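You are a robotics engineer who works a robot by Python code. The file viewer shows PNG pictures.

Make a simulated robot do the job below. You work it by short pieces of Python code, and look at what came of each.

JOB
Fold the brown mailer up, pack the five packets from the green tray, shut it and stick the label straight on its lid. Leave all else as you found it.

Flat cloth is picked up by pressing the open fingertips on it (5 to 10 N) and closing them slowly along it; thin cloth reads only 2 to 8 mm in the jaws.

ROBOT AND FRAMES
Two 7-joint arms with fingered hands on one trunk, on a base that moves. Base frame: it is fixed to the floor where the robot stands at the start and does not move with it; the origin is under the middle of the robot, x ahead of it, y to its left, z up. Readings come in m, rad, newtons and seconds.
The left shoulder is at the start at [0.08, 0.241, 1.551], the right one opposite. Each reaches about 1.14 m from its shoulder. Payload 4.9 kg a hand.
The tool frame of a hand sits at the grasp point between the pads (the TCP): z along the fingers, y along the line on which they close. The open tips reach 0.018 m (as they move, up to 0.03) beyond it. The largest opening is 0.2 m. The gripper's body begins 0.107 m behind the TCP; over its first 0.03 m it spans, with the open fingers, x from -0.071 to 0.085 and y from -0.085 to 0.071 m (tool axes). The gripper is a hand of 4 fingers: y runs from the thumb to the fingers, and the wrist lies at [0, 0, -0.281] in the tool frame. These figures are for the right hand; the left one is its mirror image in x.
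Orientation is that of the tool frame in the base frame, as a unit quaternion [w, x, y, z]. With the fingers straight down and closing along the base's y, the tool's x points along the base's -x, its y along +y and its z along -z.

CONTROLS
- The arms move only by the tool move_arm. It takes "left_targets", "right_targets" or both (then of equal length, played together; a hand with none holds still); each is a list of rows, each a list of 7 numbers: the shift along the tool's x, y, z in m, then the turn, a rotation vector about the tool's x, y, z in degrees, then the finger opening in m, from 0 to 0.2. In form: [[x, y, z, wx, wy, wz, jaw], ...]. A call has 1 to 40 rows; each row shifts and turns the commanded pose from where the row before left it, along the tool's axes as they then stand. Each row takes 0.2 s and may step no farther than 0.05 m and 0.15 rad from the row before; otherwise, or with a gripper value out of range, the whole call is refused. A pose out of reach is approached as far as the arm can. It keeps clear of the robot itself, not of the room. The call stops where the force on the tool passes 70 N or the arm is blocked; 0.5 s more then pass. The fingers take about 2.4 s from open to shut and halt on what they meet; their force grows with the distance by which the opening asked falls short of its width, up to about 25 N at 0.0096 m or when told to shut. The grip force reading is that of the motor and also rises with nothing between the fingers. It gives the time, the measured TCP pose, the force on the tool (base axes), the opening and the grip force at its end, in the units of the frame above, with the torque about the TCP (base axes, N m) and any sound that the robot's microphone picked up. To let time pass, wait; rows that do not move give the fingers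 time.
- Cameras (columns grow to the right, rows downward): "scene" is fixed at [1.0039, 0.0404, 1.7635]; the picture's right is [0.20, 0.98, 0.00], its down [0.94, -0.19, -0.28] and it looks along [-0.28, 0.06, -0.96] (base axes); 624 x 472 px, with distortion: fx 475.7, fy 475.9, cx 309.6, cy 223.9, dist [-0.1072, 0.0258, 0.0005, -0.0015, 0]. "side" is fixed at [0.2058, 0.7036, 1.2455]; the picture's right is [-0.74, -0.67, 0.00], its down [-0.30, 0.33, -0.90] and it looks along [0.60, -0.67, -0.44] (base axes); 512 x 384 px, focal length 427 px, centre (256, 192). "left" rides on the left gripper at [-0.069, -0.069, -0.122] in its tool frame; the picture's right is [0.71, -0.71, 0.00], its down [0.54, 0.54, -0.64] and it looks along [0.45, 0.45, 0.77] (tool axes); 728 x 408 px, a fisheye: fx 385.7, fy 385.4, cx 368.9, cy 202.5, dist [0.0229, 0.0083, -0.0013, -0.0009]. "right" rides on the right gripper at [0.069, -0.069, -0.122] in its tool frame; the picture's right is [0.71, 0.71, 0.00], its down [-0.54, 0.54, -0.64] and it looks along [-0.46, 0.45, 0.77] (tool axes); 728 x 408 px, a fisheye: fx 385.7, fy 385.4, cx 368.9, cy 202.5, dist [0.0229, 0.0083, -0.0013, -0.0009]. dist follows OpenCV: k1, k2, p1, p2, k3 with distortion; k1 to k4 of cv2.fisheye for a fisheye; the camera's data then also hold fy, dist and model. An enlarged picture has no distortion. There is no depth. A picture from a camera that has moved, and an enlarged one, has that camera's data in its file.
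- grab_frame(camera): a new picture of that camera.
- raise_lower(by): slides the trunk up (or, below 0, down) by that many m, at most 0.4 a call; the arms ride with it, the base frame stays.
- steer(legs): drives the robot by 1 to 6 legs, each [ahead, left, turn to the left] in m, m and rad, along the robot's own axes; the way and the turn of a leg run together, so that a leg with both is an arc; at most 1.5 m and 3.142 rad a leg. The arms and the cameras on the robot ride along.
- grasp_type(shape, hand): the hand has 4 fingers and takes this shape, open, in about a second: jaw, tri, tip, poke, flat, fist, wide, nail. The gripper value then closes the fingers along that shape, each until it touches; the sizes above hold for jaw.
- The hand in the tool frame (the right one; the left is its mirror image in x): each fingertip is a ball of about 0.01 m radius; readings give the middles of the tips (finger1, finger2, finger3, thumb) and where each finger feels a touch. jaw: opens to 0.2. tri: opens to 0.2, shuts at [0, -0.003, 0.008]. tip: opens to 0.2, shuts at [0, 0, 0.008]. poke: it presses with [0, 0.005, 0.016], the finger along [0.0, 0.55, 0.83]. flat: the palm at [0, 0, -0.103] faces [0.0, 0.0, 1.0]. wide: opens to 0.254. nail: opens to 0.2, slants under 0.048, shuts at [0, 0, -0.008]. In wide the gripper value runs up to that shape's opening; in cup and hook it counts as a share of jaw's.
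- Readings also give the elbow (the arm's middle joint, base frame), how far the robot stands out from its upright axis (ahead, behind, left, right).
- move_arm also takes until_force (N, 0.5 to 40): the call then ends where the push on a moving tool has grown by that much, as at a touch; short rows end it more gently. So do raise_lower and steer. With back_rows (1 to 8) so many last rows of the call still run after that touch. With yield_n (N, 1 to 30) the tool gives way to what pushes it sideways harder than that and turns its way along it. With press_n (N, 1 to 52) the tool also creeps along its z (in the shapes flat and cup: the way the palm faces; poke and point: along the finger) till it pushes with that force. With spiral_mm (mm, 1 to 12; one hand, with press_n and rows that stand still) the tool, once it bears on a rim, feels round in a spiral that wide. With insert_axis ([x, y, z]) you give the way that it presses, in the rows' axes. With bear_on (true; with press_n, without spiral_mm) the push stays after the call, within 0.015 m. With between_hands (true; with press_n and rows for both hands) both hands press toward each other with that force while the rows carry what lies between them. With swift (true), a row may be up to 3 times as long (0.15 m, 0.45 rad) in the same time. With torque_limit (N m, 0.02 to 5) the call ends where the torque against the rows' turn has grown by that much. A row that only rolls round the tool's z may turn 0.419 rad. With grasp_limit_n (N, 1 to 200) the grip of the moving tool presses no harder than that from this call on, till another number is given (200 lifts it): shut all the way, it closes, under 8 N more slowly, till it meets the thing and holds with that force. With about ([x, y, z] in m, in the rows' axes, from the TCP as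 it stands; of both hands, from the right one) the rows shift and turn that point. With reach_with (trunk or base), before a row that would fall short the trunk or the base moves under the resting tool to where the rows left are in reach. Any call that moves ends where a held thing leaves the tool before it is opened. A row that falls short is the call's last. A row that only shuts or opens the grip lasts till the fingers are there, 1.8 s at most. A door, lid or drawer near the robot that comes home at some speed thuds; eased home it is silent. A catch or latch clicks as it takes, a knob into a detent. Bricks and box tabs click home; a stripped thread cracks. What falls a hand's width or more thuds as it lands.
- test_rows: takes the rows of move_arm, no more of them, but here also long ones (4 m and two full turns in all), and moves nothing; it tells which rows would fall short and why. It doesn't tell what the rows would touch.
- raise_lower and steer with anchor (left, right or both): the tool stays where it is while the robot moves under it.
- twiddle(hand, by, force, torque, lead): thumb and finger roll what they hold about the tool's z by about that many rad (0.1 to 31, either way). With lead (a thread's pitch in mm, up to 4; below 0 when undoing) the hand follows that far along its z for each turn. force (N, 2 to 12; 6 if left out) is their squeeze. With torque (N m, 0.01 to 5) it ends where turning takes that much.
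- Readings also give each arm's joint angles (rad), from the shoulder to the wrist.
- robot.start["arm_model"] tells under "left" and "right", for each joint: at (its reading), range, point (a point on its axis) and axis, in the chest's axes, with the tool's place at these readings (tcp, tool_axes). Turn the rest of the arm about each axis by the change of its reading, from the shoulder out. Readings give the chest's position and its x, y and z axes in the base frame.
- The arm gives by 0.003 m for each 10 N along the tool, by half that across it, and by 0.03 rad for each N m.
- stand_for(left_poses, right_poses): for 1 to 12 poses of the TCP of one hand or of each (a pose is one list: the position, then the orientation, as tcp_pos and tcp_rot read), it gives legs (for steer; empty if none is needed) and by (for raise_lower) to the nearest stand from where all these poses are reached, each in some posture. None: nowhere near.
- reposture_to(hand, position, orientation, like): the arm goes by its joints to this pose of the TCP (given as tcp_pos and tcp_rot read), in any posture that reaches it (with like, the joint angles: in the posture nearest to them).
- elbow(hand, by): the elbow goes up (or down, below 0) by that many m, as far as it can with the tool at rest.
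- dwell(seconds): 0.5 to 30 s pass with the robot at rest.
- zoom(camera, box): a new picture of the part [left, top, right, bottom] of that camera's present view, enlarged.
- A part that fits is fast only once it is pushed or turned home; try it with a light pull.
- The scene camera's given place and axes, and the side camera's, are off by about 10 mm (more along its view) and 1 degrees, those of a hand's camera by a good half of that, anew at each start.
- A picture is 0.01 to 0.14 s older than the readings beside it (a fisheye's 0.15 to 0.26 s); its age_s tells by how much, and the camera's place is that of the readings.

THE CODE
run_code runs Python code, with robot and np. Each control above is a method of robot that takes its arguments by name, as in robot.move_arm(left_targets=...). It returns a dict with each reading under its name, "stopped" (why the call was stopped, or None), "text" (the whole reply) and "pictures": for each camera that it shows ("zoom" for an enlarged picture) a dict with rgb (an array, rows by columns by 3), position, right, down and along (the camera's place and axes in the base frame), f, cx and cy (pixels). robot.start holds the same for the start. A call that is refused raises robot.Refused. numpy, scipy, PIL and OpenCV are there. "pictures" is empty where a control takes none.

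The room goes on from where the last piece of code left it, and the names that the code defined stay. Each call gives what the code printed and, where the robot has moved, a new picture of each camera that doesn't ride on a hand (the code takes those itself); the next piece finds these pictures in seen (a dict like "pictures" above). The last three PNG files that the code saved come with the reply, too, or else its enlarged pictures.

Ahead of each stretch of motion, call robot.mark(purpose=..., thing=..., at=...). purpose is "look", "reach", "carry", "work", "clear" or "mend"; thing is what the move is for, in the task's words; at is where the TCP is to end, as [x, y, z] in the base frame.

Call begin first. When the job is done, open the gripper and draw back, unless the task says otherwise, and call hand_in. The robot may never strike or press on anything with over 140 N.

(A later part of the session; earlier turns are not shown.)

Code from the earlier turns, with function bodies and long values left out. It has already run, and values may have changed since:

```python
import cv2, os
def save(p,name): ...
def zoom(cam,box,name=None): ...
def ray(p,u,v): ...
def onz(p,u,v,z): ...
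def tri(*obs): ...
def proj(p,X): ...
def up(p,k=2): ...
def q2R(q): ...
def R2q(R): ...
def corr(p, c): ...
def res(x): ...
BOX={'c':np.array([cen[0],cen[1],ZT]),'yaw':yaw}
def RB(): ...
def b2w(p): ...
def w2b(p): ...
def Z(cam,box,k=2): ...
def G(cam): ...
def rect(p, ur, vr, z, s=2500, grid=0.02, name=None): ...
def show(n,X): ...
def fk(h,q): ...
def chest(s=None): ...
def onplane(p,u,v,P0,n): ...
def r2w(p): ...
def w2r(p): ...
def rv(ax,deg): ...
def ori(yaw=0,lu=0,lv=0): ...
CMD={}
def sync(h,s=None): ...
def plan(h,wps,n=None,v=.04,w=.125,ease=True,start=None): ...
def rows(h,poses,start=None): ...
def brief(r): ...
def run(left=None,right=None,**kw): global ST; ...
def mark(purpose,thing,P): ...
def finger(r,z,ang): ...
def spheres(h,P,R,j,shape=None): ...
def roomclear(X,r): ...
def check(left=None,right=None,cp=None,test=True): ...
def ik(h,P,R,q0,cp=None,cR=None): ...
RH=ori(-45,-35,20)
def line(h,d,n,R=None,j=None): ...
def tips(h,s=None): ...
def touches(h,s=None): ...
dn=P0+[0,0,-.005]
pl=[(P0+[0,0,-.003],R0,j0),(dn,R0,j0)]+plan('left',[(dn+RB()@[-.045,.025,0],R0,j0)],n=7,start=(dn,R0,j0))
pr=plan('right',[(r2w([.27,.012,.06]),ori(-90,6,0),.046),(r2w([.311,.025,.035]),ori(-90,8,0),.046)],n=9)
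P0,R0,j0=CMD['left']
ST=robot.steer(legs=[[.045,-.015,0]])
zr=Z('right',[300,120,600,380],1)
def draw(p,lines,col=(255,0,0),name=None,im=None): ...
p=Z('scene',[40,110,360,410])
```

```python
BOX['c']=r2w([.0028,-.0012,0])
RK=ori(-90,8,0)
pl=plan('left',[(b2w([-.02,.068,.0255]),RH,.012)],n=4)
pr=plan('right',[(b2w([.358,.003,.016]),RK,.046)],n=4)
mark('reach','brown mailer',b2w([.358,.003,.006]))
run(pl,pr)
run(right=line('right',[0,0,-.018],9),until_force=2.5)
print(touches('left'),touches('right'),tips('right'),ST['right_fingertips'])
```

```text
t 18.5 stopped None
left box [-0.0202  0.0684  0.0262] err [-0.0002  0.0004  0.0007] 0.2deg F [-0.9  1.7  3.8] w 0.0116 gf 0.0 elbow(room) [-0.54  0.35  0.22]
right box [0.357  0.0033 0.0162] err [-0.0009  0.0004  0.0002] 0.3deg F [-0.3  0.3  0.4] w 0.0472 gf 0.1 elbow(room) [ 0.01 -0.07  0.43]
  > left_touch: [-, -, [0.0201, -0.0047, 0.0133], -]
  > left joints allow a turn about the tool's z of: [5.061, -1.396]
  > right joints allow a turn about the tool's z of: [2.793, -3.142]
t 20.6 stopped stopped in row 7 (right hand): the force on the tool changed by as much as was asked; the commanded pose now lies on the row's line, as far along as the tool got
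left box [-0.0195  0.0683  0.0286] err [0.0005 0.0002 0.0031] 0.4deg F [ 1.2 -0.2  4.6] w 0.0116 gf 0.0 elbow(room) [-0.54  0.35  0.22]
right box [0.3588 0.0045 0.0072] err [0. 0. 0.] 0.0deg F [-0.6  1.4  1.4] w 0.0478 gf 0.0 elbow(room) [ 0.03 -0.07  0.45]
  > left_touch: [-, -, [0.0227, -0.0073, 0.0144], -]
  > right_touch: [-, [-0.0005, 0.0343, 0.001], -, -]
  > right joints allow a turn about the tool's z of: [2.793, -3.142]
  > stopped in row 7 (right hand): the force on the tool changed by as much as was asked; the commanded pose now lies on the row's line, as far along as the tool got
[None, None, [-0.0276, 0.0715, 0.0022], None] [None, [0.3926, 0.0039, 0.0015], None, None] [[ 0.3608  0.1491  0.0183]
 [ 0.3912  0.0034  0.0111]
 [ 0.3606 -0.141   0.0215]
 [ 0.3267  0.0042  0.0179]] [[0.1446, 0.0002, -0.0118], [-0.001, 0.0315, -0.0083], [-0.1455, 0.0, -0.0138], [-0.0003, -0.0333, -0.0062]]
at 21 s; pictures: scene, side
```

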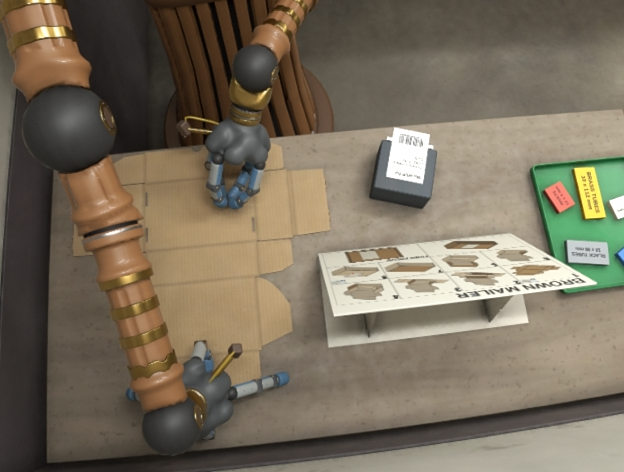

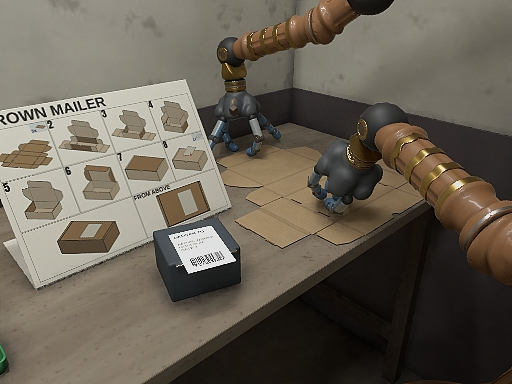

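```python
mark('work','brown mailer',b2w([.34,.004,.006]))
P0,R0,j0=CMD['right']; RK=ori(-90,5,0)
pr=plan('right',[(b2w([.350,.004,.0036]),RK,.046),(b2w([.341,.004,.0036]),RK,.046)],n=6,ease=False)
run(left=line('left',[0,0,-.002],2),right=pr)
print(touches('left'),touches('right'),tips('right'),ST['right_fingertips'])
save(Z('right',[300,120,600,380],1),'a.png'); save(Z('side',[205,105,290,170]),'b.png')
```

```text
t 22.3 stopped None
left box [-0.0198  0.0696  0.0269] err [0.0003 0.0016 0.0034] 0.4deg F [-1.9  0.2  7.4] w 0.0114 gf 0.2 elbow(room) [-0.54  0.35  0.22]
right box [0.3417 0.0015 0.0065] err [ 0.0005 -0.0026  0.0029] 0.5deg F [4.7 0.9 3.4] w 0.0488 gf 0.1 elbow(room) [-0.04 -0.08  0.36]
  > left_touch: [-, -, [0.0225, -0.0058, 0.0143], -]
  > right_touch: [-, [0.0003, 0.0314, 0.0011], -, -]
  > left joints allow a turn about the tool's z of: [5.061, -1.396]
  > right joints allow a turn about the tool's z of: [2.967, -3.316]
[None, None, [-0.027, 0.074, 0.0009], None] [None, [0.3729, 0.0017, 0.0029], None, None] [[ 0.3431  0.146   0.0189]
 [ 0.3791  0.0016  0.0109]
 [ 0.3426 -0.1441  0.0196]
 [ 0.309   0.0012  0.0153]] [[0.1446, 0.0002, -0.0118], [0.0002, 0.0369, -0.0074], [-0.1455, 0.0, -0.0138], [-0.0003, -0.0333, -0.0062]]
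at 22 s; pictures: scene, side, a.png, b.png
```

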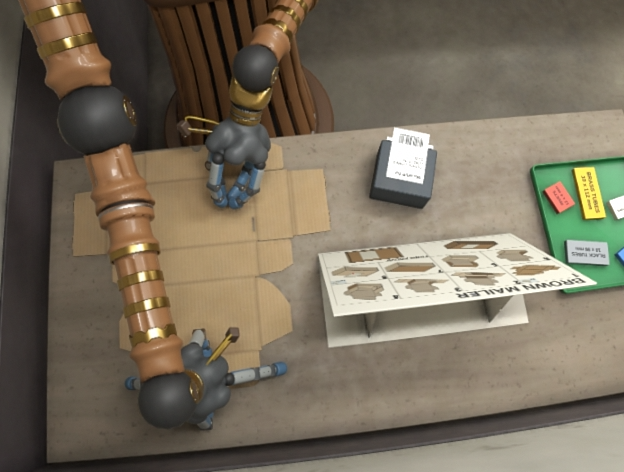

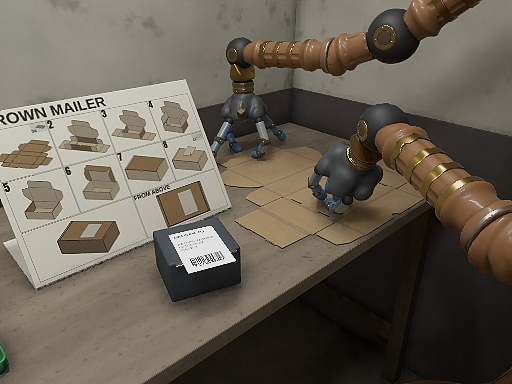

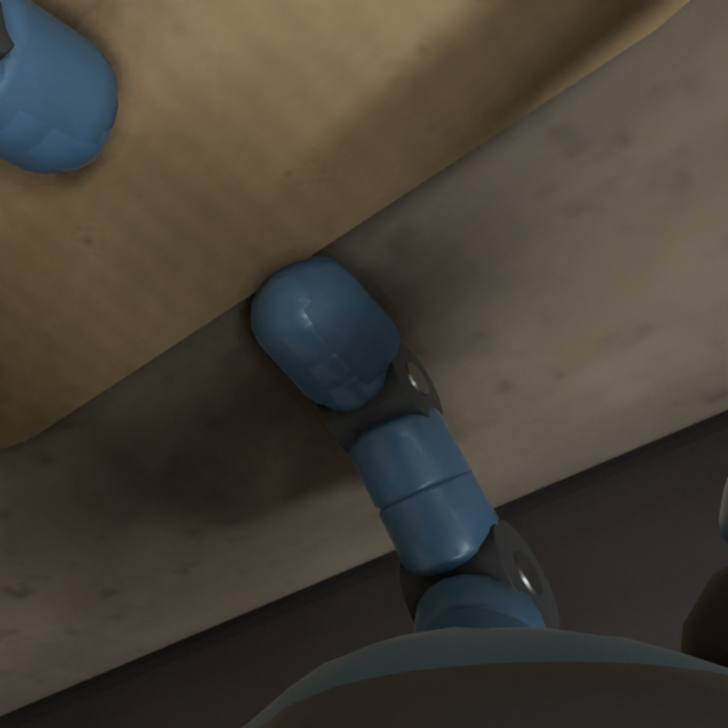

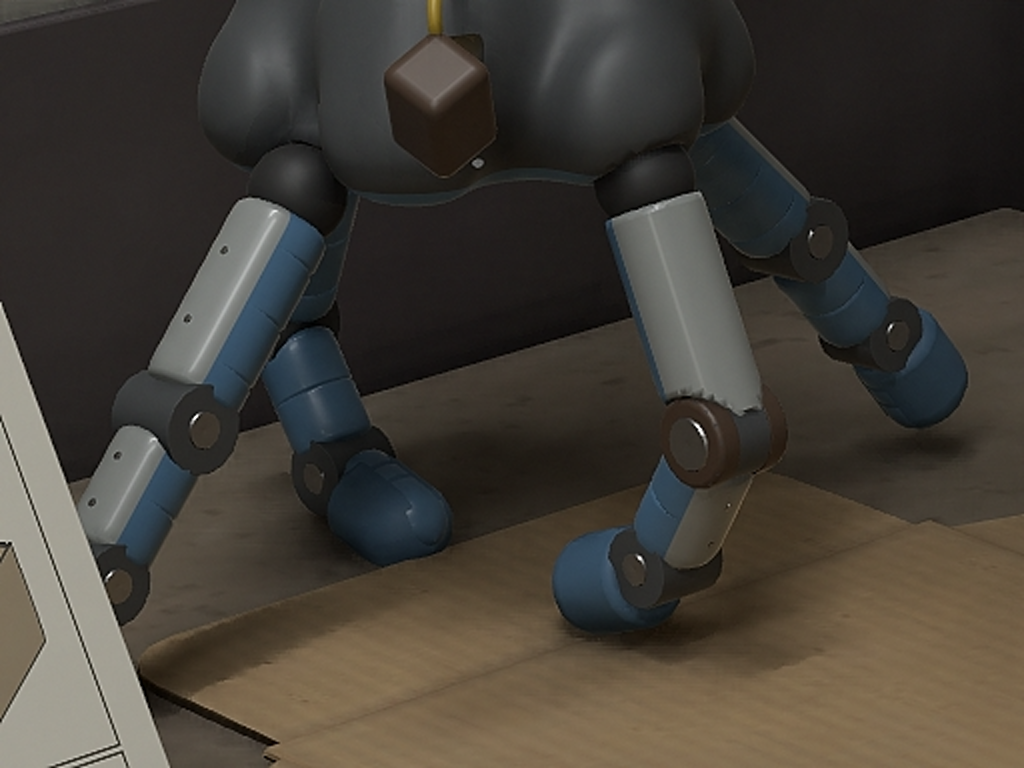

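```python
mark('work','brown mailer',b2w([.27,.004,.006]))
pl=plan('left',[(b2w([-.02,.068,.045]),RH,.012),(b2w([-.04,.068,.062]),ori(-45,-30,23),.012)],n=5)
run(left=pl)
ST=robot.steer(legs=[[-.07,.007,0]]); sync('left'); z0=CMD['right'][0][2]; sync('right'); brief(ST)
print(ST['robot x, y, heading'],touches('right'),tips('right'),ST['right_fingertips'])
```

```text
t 23.8 stopped None
left box [-0.0407  0.0681  0.0633] err [-0.0007  0.0001  0.0013] 0.4deg F [-0.2  0.1 -0.1] w 0.0117 gf 0.1 elbow(room) [-0.55  0.35  0.22]
right box [0.3403 0.0026 0.0037] err [-0.0008 -0.0013  0.0001] 0.4deg F [-0.1  0.8  1.4] w 0.0463 gf 0.1 elbow(room) [-0.04 -0.07  0.36]
  > right_touch: [-, [-0.0003, 0.0313, 0.0005], -, -]
  > left joints allow a turn about the tool's z of: [4.887, -1.396]
t 27.0 stopped None
left box [-0.1098  0.0693  0.0624] err [0. 0. 0.] 0.0deg F [ 0.1 -1.2  0.5] w 0.0117 gf 0.0 elbow(room) [-0.62  0.35  0.22]
right box [0.2698 0.0041 0.0032] err [0. 0. 0.] 0.0deg F [0.  0.6 1.6] w 0.0471 gf 0.0 elbow(room) [-0.11 -0.08  0.36]
  > right_touch: [-, [0.0001, 0.0324, 0.0005], -, -]
[0.1233, 0.0215, 0.001] [None, [0.302, 0.0043, -0.0002], None, None] [[ 0.2709  0.1487  0.016 ]
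 [ 0.3018  0.0039  0.0093]
 [ 0.2712 -0.1415  0.0159]
 [ 0.2372  0.0037  0.0123]] [[0.1446, 0.0002, -0.0118], [-0.0002, 0.0313, -0.0089], [-0.1455, 0.0, -0.0138], [-0.0003, -0.0333, -0.0062]]
at 27 s; pictures: scene, side
```

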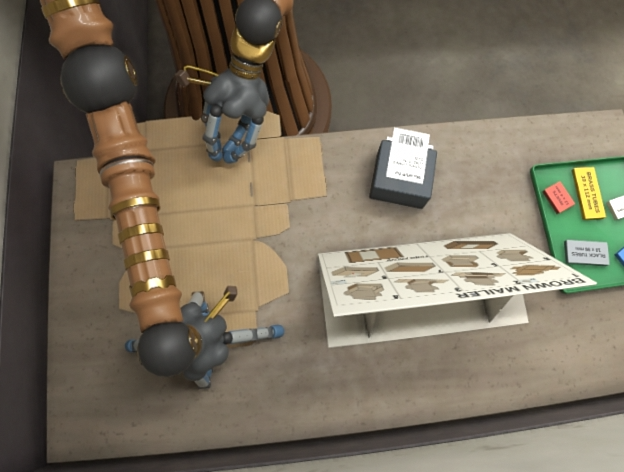

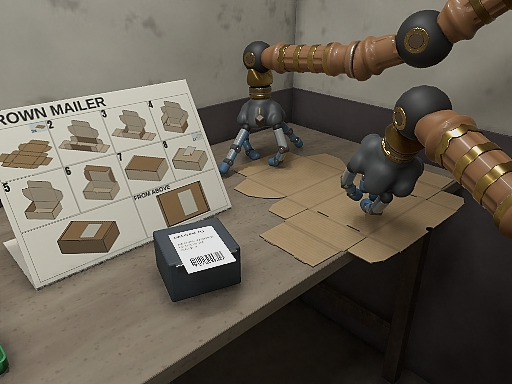

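```python
Rr=CMD['right'][1]; P0=CMD['right'][0]
pr=plan('right',[(b2w([.2235,.004,.0025]),ori(-90,6,0),.046)],n=8)
RT=ori(-45,-20,28)
pl=plan('left',[(b2w([-.18,.045,.05]),RT,.012)],n=8)
check(pl,pr)
mark('work','brown mailer',pr[-1][0])
run(pl,pr); print(touches('right'),tips('right'),tips('left'))
BOX['c']=r2w([-.1195,-.001,0])
p=Z('scene',[40,70,360,370]); rect(p,(-.18,.40),(-.32,.32),.003,s=2200,name='a.png')
```

```text
rows 8 {('left', 'table'): (0.027, 4), ('right', 'table'): (-0.004, 4), 'hands': (0.085, 7)}
  q end {'left': array([-0.66, -0.41, -0.04,  2.22,  0.19, -1.25,  1.37]), 'right': array([-0.11,  0.64,  0.  ,  0.95,  0.02, -1.69,  0.22])}
  test: every row is in reach
left fingertips at the last pose, as now bent (base frame): [[0.497, -0.067, 0.833], [0.502, -0.048, 0.823], [0.481, -0.048, 0.815], [0.477, -0.068, 0.826]]
right fingertips at the last pose, as now bent (base frame): [[0.901, 0.009, 0.795], [0.917, -0.139, 0.789], [0.872, -0.281, 0.797], [0.853, -0.132, 0.793]]
t 29.0 stopped None
left box [-0.1809  0.0462  0.0523] err [-0.0008  0.0013  0.0023] 0.1deg F [ 0.   0.5 -0.7] w 0.0117 gf 0.1 elbow(room) [-0.64  0.36  0.22]
right box [0.2227 0.0028 0.0044] err [-0.0009 -0.0012  0.0019] 0.5deg F [ 1.2 -0.5  2.7] w 0.0466 gf 0.1 elbow(room) [-0.16 -0.08  0.31]
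  > right_touch: [-, [0.0001, 0.0316, 0.0007], -, -]
  > left joints allow a turn about the tool's z of: [5.061, -1.396]
  > right joints allow a turn about the tool's z of: [2.967, -3.491]
[None, [0.2541, 0.0027, 0.0006], None, None] [[ 0.2247  0.1473  0.0164]
 [ 0.2552  0.0025  0.0096]
 [ 0.2235 -0.1428  0.0178]
 [ 0.1902  0.0026  0.0138]] [[-0.1686  0.0338  0.0535]
 [-0.1665  0.0532  0.0442]
 [-0.1878  0.0512  0.0362]
 [-0.1901  0.0318  0.0465]]
at 29 s; pictures: scene, side, a.png
```

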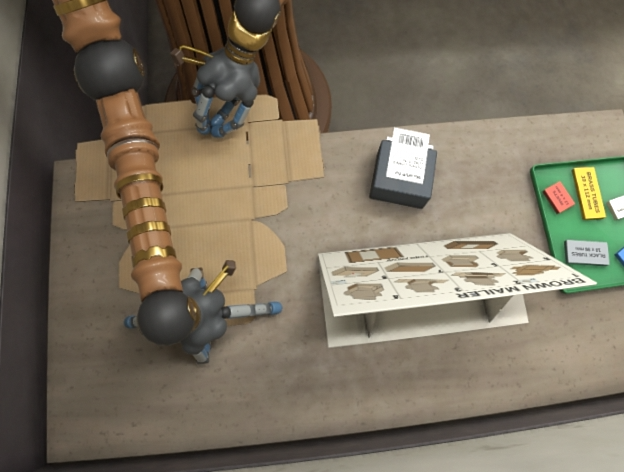

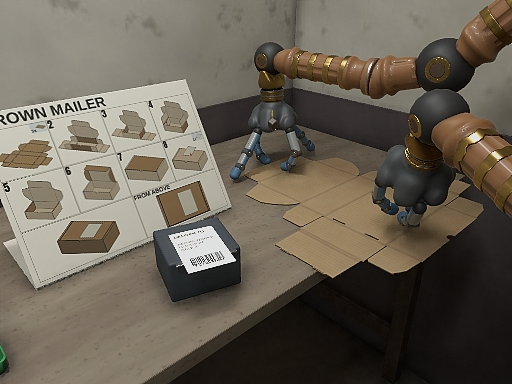

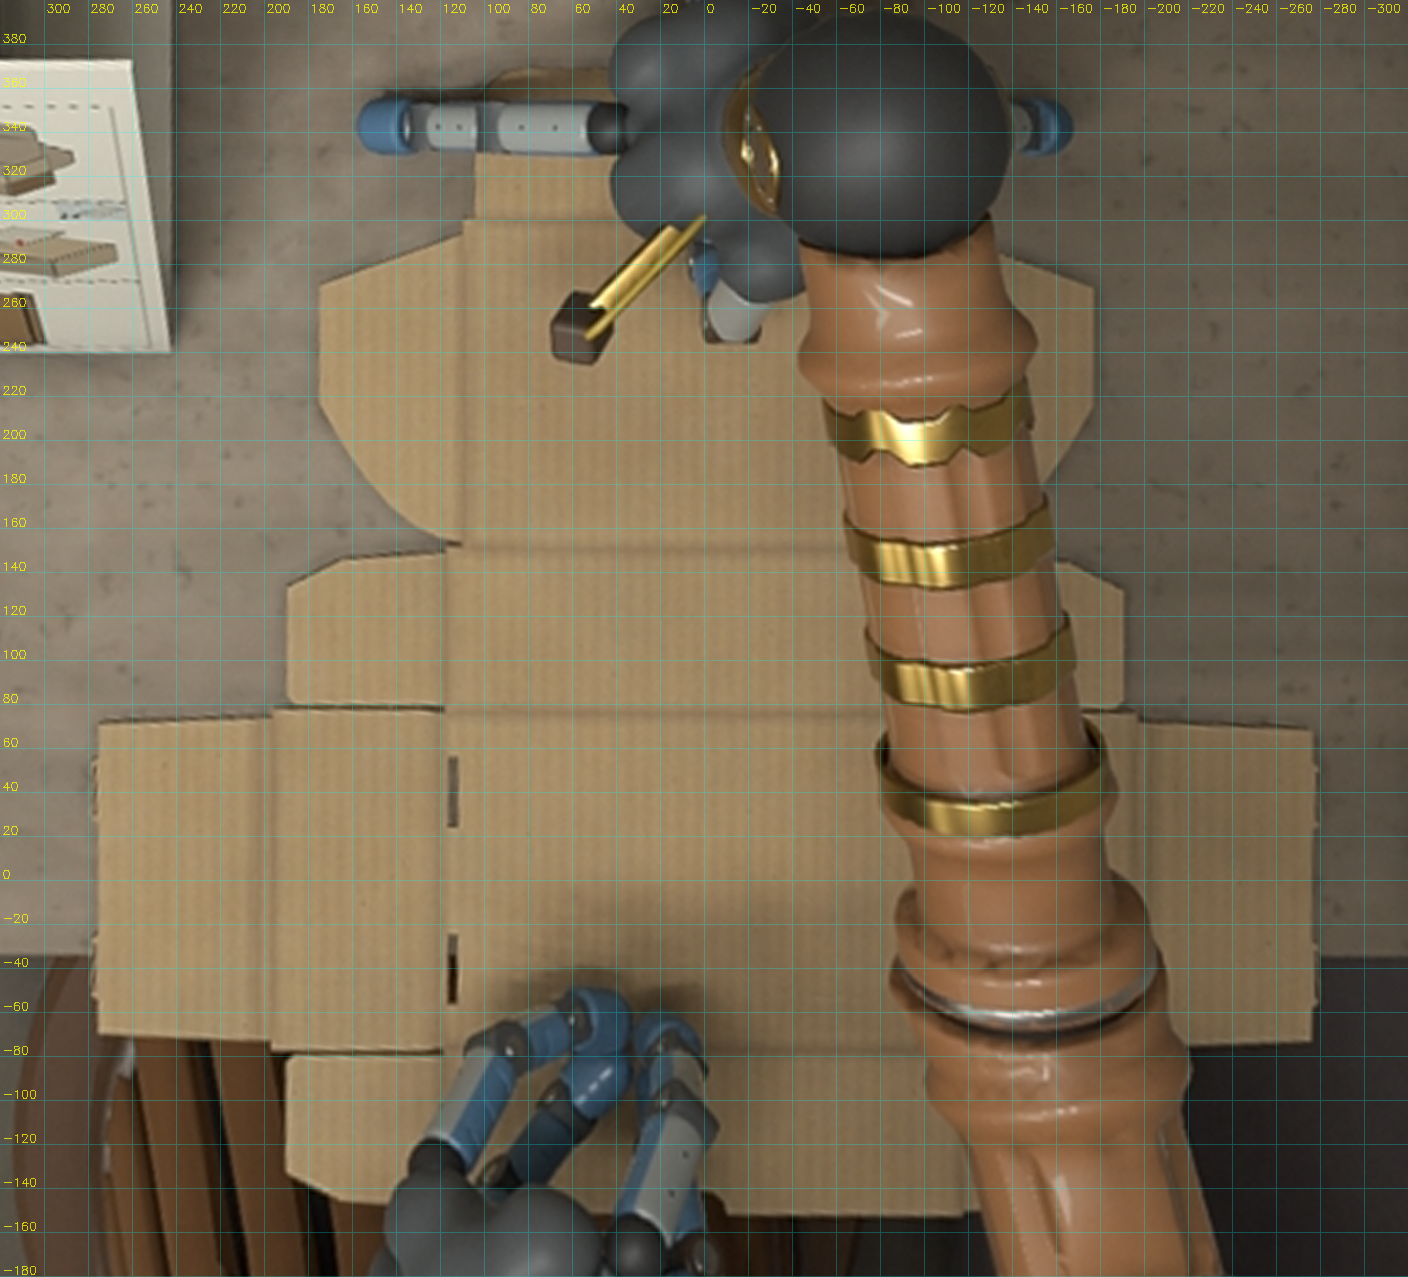

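```python
BOX['yaw']+=np.radians(-.2); BOX['c']=r2w([-.120,-.001,0])
def at(ball,R,off): return b2w(ball)-R@np.array(off)
F2=[0,.0328,-.0084]; TH=[0,-.0328,-.0075]; LF3=[.0151,.0007,.008]
RK=ori(-90,20,0)
pr=plan('right',[(at([.381,.003,.0125],ori(-90,10,0),F2),ori(-90,10,0),.046),(at([.385,.003,.0125],RK,F2),RK,.046)],n=5)
pl=plan('left',[(at([-.066,.05,.018],RT,LF3),RT,.012)],n=5)
a=pl[-1]; pl+=plan('left',[(at([-.066,.05,.007],RT,LF3),RT,.012)],n=4,start=a,ease=False)
check(pl,pr)
mark('work','brown mailer',pl[-1][0])
run(pl,pr); print(touches('right'),touches('left'),tips('right'),tips('left'))
save(Z('side',[220,100,500,290]),'a.png'); save(up(G('right')),'b.png')
```

```text
rows 9 {('left', 'table'): (0.02, 2), ('right', 'table'): (-0.001, 0), ('right', 'ik'): (-0.003, 8), 'hands': (0.095, 0)}
  q end {'left': array([-0.68, -0.42, -0.03,  2.16,  0.2 , -1.18,  1.37]), 'right': array([-0.09,  0.99, -0.  ,  0.3 ,  0.07, -1.62,  0.19])}
  test: every row is in reach
left fingertips at the last pose, as now bent (base frame): [[0.495, -0.067, 0.805], [0.5, -0.048, 0.795], [0.479, -0.048, 0.787], [0.474, -0.067, 0.798]]
right fingertips at the last pose, as now bent (base frame): [[0.909, 0.006, 0.808], [0.922, -0.141, 0.793], [0.879, -0.284, 0.81], [0.861, -0.135, 0.814]]
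t 31.4 stopped None
left box [-0.0615  0.0442  0.0251] err [-0.0016 -0.0003  0.003 ] 0.2deg F [-0.4  0.5  3. ] w 0.0117 gf 0.1 elbow(room) [-0.64  0.36  0.23]
right box [0.3524 0.0012 0.016 ] err [ 0.0009 -0.0019  0.0002] 0.4deg F [-1.1  0.1 -0.3] w 0.0478 gf 0.0 elbow(room) [-0.05 -0.07  0.45]
  > left_touch: [-, -, [0.0196, 0.007, 0.0136], -]
  > left joints allow a turn about the tool's z of: [5.061, -1.222]
  > right joints allow a turn about the tool's z of: [2.793, -3.142]
None [None, None, [-0.0638, 0.0539, 0.0023], None] [[ 0.3572  0.1458  0.0264]
 [ 0.386   0.001   0.0127]
 [ 0.3565 -0.1443  0.0296]
 [ 0.3232  0.0011  0.0332]] [[-0.0492  0.0318  0.0263]
 [-0.0472  0.0512  0.017 ]
 [-0.0677  0.0488  0.0123]
 [-0.0706  0.0297  0.0193]]
at 32 s; pictures: scene, side, a.png, b.png
```

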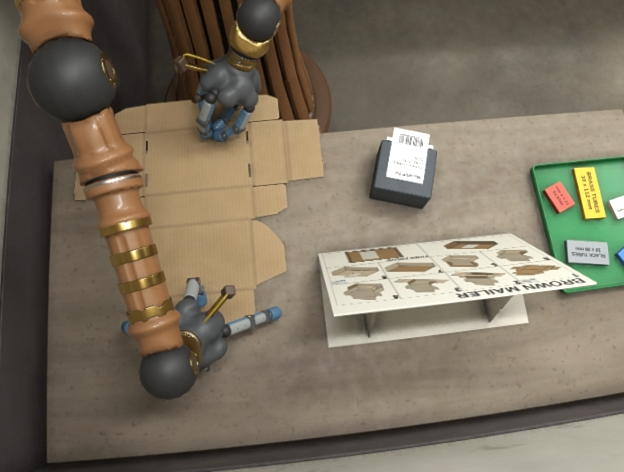

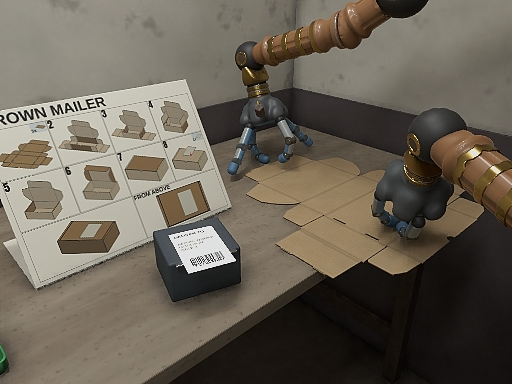

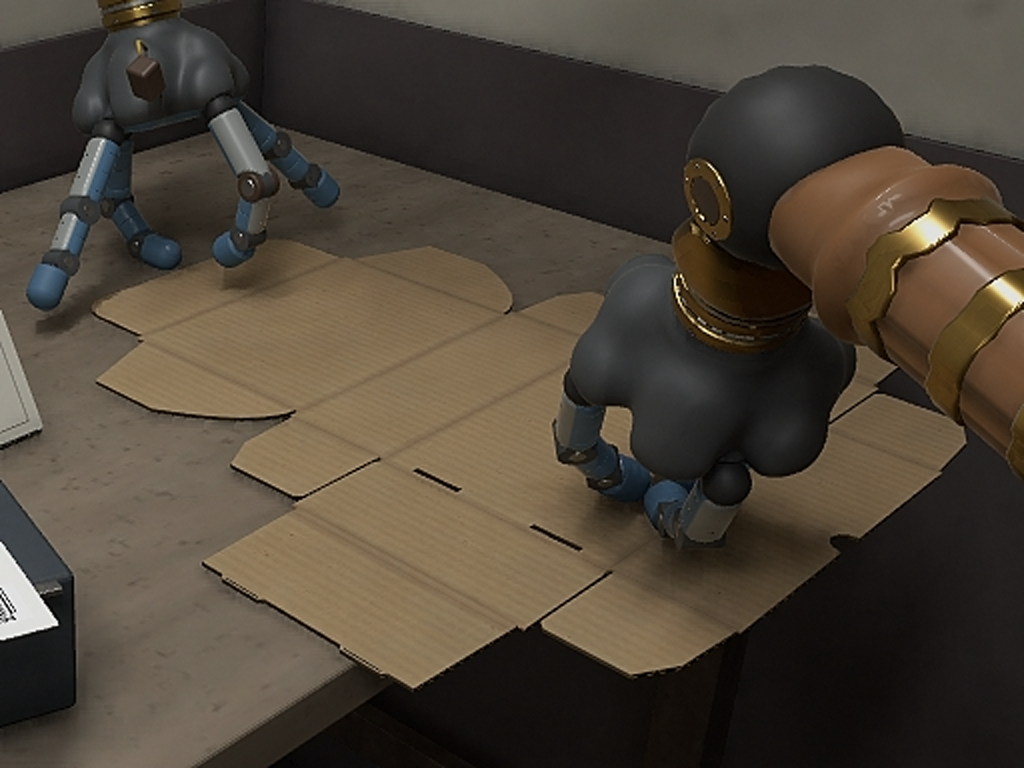

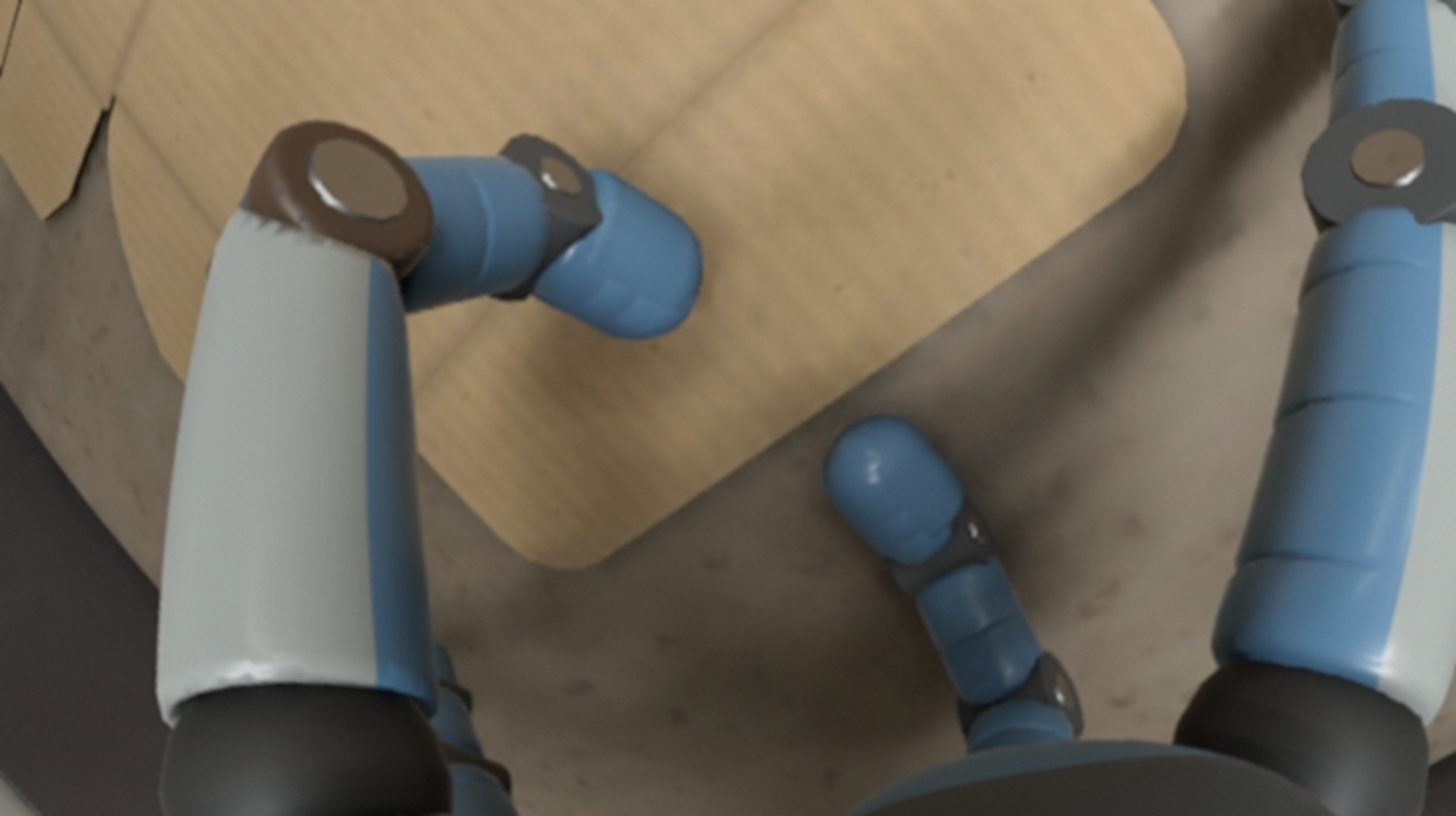

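```python
mark('work','brown mailer',CMD['left'][0]+[0,0,-.007])
pl=line('left',[0,0,-.007],4); run(left=pl+[pl[-1]]); print(touches('right'),touches('left'),tips('right'),tips('left'))
save(Z('side',[220,100,500,290]),'a.png'); save(up(G('right')),'b.png')
```

```text
t 33.0 stopped None
left box [-0.0608  0.0456  0.0207] err [-0.0008  0.001   0.0056] 0.3deg F [-0.3  0.5 11.1] w 0.0117 gf 0.1 elbow(room) [-0.65  0.36  0.23]
right box [0.352  0.001  0.0163] err [ 0.0005 -0.002   0.0005] 0.4deg F [ 0.8 -0.2  0.5] w 0.0478 gf 0.0 elbow(room) [-0.05 -0.07  0.45]
  > left_touch: [-, [0.0053, 0.0135, 0.0194], [0.0168, 0.0049, 0.014], -]
  > right_touch: [-, -, -, [0.0015, -0.0272, 0.0016]]
  > left joints allow a turn about the tool's z of: [5.061, -1.222]
[None, None, None, [0.3259, 0.0027, 0.0241]] [None, [-0.0478, 0.049, 0.0006], [-0.0628, 0.052, -0.0007], None] [[ 0.3568  0.1456  0.0267]
 [ 0.3856  0.0009  0.013 ]
 [ 0.3562 -0.1444  0.0299]
 [ 0.3242  0.0004  0.0356]] [[-0.0485  0.0332  0.0219]
 [-0.0472  0.0517  0.0132]
 [-0.0671  0.0496  0.0073]
 [-0.0699  0.0311  0.0148]]
at 33 s; pictures: scene, side, a.png, b.png
```

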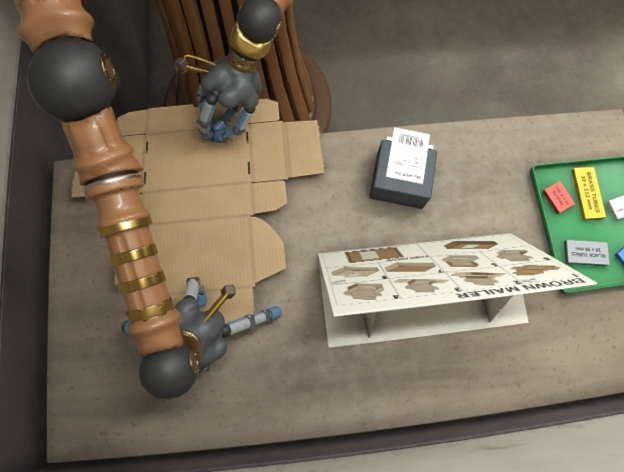

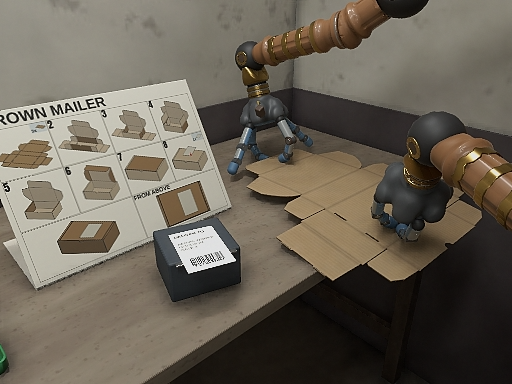

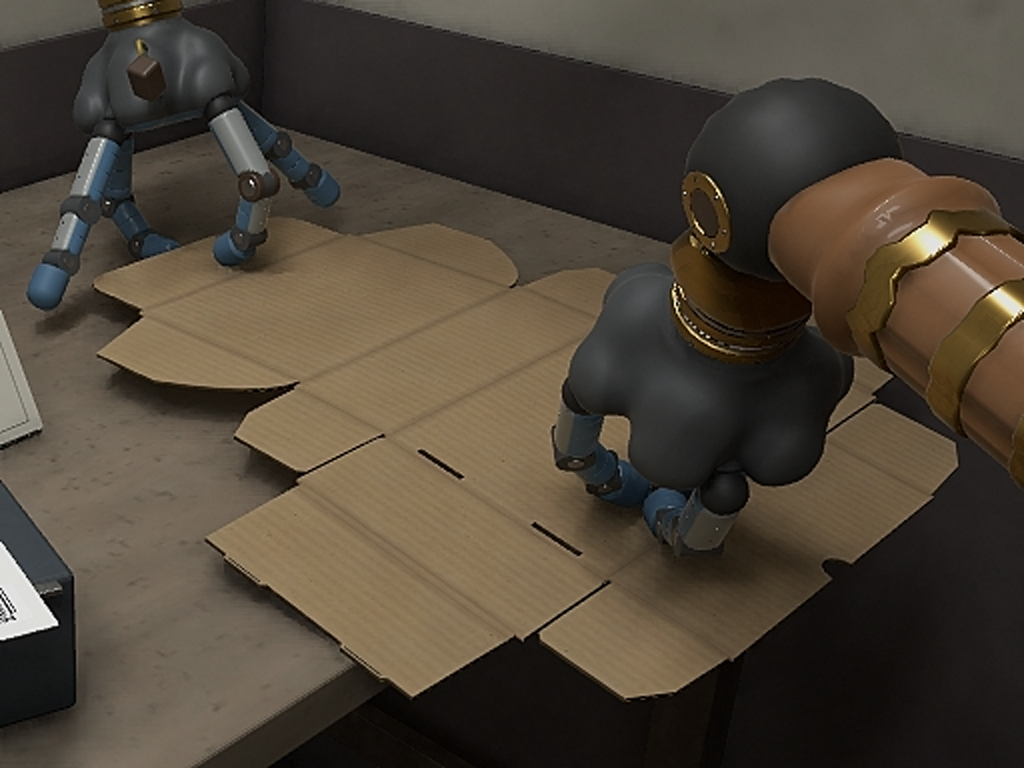

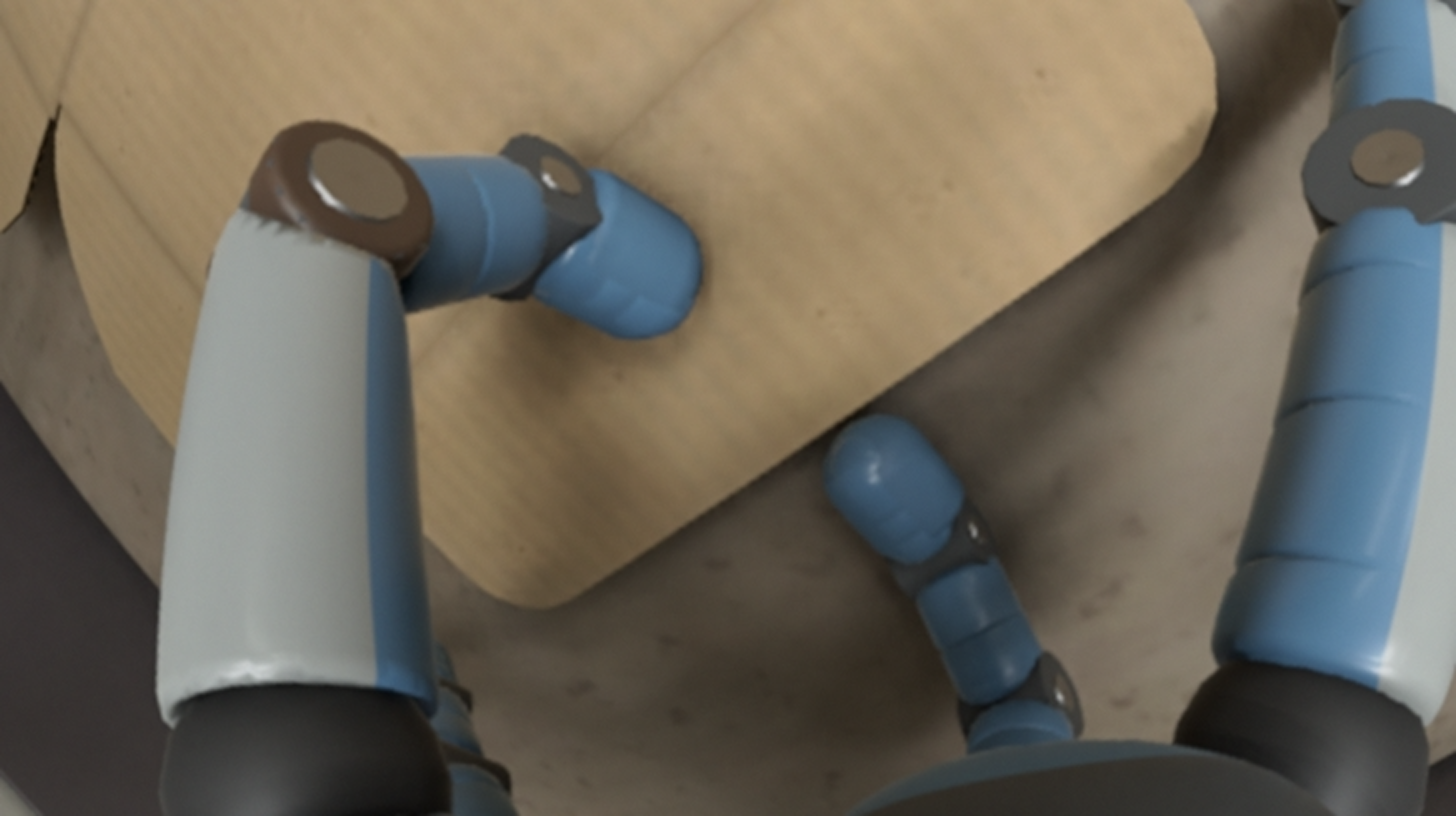

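```python
mark('work','brown mailer',at([.362,.002,.03],RK,F2))
pr=plan('right',[(at([.372,.003,.0115],RK,F2),RK,.046),(at([.363,.003,.013],RK,F2),RK,.046),(at([.361,.003,.024],ori(-90,19,0),F2),ori(-90,19,0),.046)],n=7)
run(right=pr); print(touches('right'),tips('right'))
save(Z('side',[220,100,360,200]),'a.png'); save(up(G('right')),'b.png')
```

```text
t 34.9 stopped None
left box [-0.0607  0.0441  0.0209] err [-0.0008 -0.0005  0.0058] 0.4deg F [-0.4 -2.2 11.9] w 0.0122 gf 0.1 elbow(room) [-0.65  0.36  0.23]
right box [0.3248 0.0009 0.0278] err [-0.0027 -0.0018  0.0011] 0.3deg F [-1.  -1.   0.5] w 0.0441 gf 2.0 elbow(room) [-0.11 -0.07  0.36]
  > left_touch: [-, [0.0074, 0.0136, 0.0204], [0.0135, 0.0063, 0.0189], -]
  > right_touch: [-, [0.0, 0.0256, -0.0176], -, [0.0031, -0.0237, -0.001]]
  > right joints allow a turn about the tool's z of: [2.967, -3.316]
[None, [0.3547, 0.0008, 0.0362], None, [0.3027, 0.0041, 0.0364]] [[ 0.325   0.1295  0.0278]
 [ 0.3565  0.0003  0.0281]
 [ 0.3247 -0.1295  0.0288]
 [ 0.2996  0.0009  0.0469]]
at 35 s; pictures: scene, side, a.png, b.png
```

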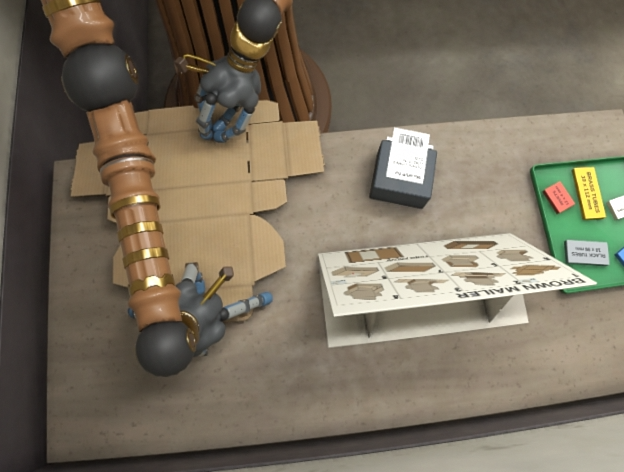

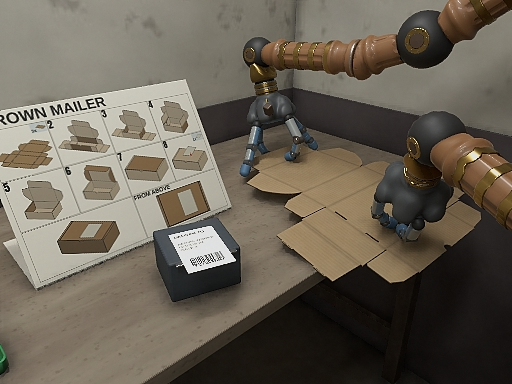

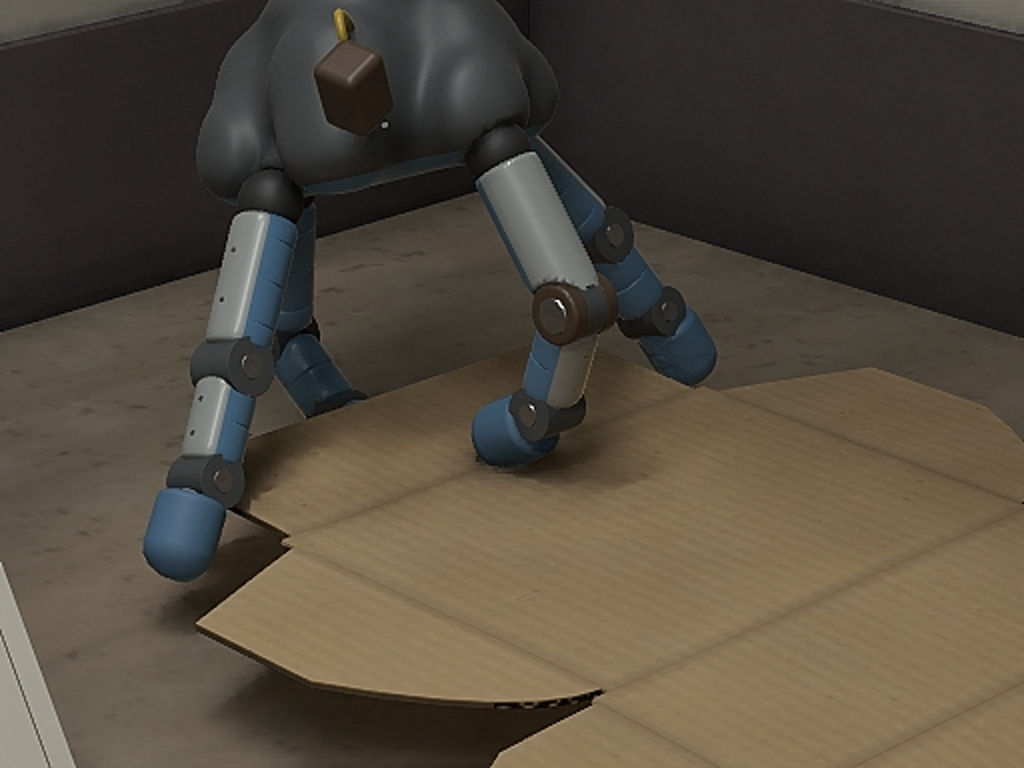

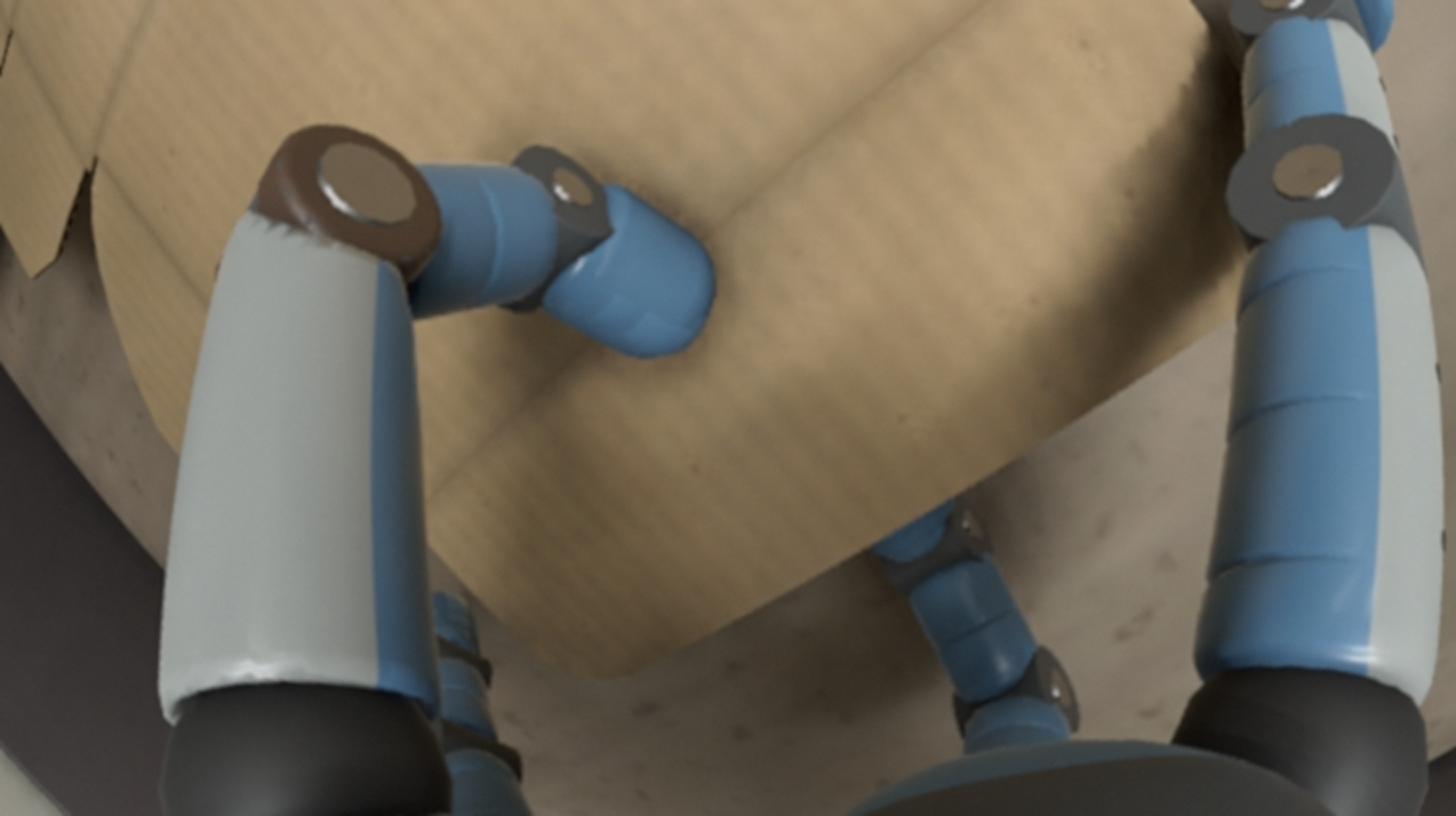

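```python
RH=ori(-45,-40,15)
mark('reach','brown mailer',b2w([.012,.05,.024]))
pl=plan('left',[(b2w([-.058,.045,.045]),RT,.012),(b2w([-.02,.048,.058]),ori(-45,-32,20),.012),(b2w([.012,.05,.043]),RH,.012),(b2w([.012,.05,.0225]),RH,.012)],n=12)
def arcL(th,Rb,lean,j=.046,v=.002):
    t=np.radians(th); R=ori(-90,lean,0)
    return (at([.076+Rb*np.cos(t)+.0115*np.sin(t),v,.0015+Rb*np.sin(t)-.0115*np.cos(t)],R,F2),R,j)
pr=plan('right',[arcL(10,.283,16)],n=4)
check(pl,pr)
run(pl,pr); print(touches('right'),touches('left'),tips('right'),tips('left'))
save(Z('side',[220,80,500,290]),'a.png')
```

```text
rows 12 {('left', 'table'): (-0.004, 11), ('right', 'table'): (0.015, 0), 'hands': (0.104, 6)}
  q end {'left': array([-0.85, -0.35, -0.04,  2.06, -0.34, -1.03,  1.64]), 'right': array([-0.1 ,  0.72,  0.  ,  0.88,  0.06, -1.88,  0.21])}
  test: every row is in reach
left fingertips at the last pose, as now bent (base frame): [[0.568, -0.068, 0.808], [0.572, -0.046, 0.802], [0.555, -0.048, 0.79], [0.551, -0.069, 0.794]]
right fingertips at the last pose, as now bent (base frame): [[0.875, -0.008, 0.821], [0.893, -0.139, 0.822], [0.848, -0.265, 0.822], [0.835, -0.133, 0.839]]
t 38.6 stopped None
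left box [0.0101 0.0497 0.0262] err [-0.0019 -0.0001  0.0037] 0.4deg F [-0.5  0.1  5.2] w 0.0118 gf 0.1 elbow(room) [-0.63  0.35  0.22]
right box [0.3216 0.0004 0.0403] err [-0.0014 -0.0015  0.    ] 0.4deg F [ 0.1 -0.1 -1.2] w 0.047 gf 0.0 elbow(room) [-0.13 -0.08  0.33]
  > left_touch: [-, -, [0.0204, -0.005, 0.013], -]
  > right_touch: [-, [-0.0003, 0.0286, -0.0144], -, -]
  > left joints allow a turn about the tool's z of: [5.061, -1.047]
  > right joints allow a turn about the tool's z of: [2.967, -3.491]
[None, [0.3531, -0.0001, 0.0462], None, None] [None, None, [0.0057, 0.0555, 0.0026], None] [[ 0.326   0.1466  0.0529]
 [ 0.3554 -0.0004  0.0387]
 [ 0.3239 -0.1463  0.0534]
 [ 0.2916  0.0001  0.0567]] [[0.0231 0.0384 0.0292]
 [0.0253 0.0592 0.0248]
 [0.0082 0.0559 0.0136]
 [0.0055 0.0361 0.0152]]
at 39 s; pictures: scene, side, a.png
```

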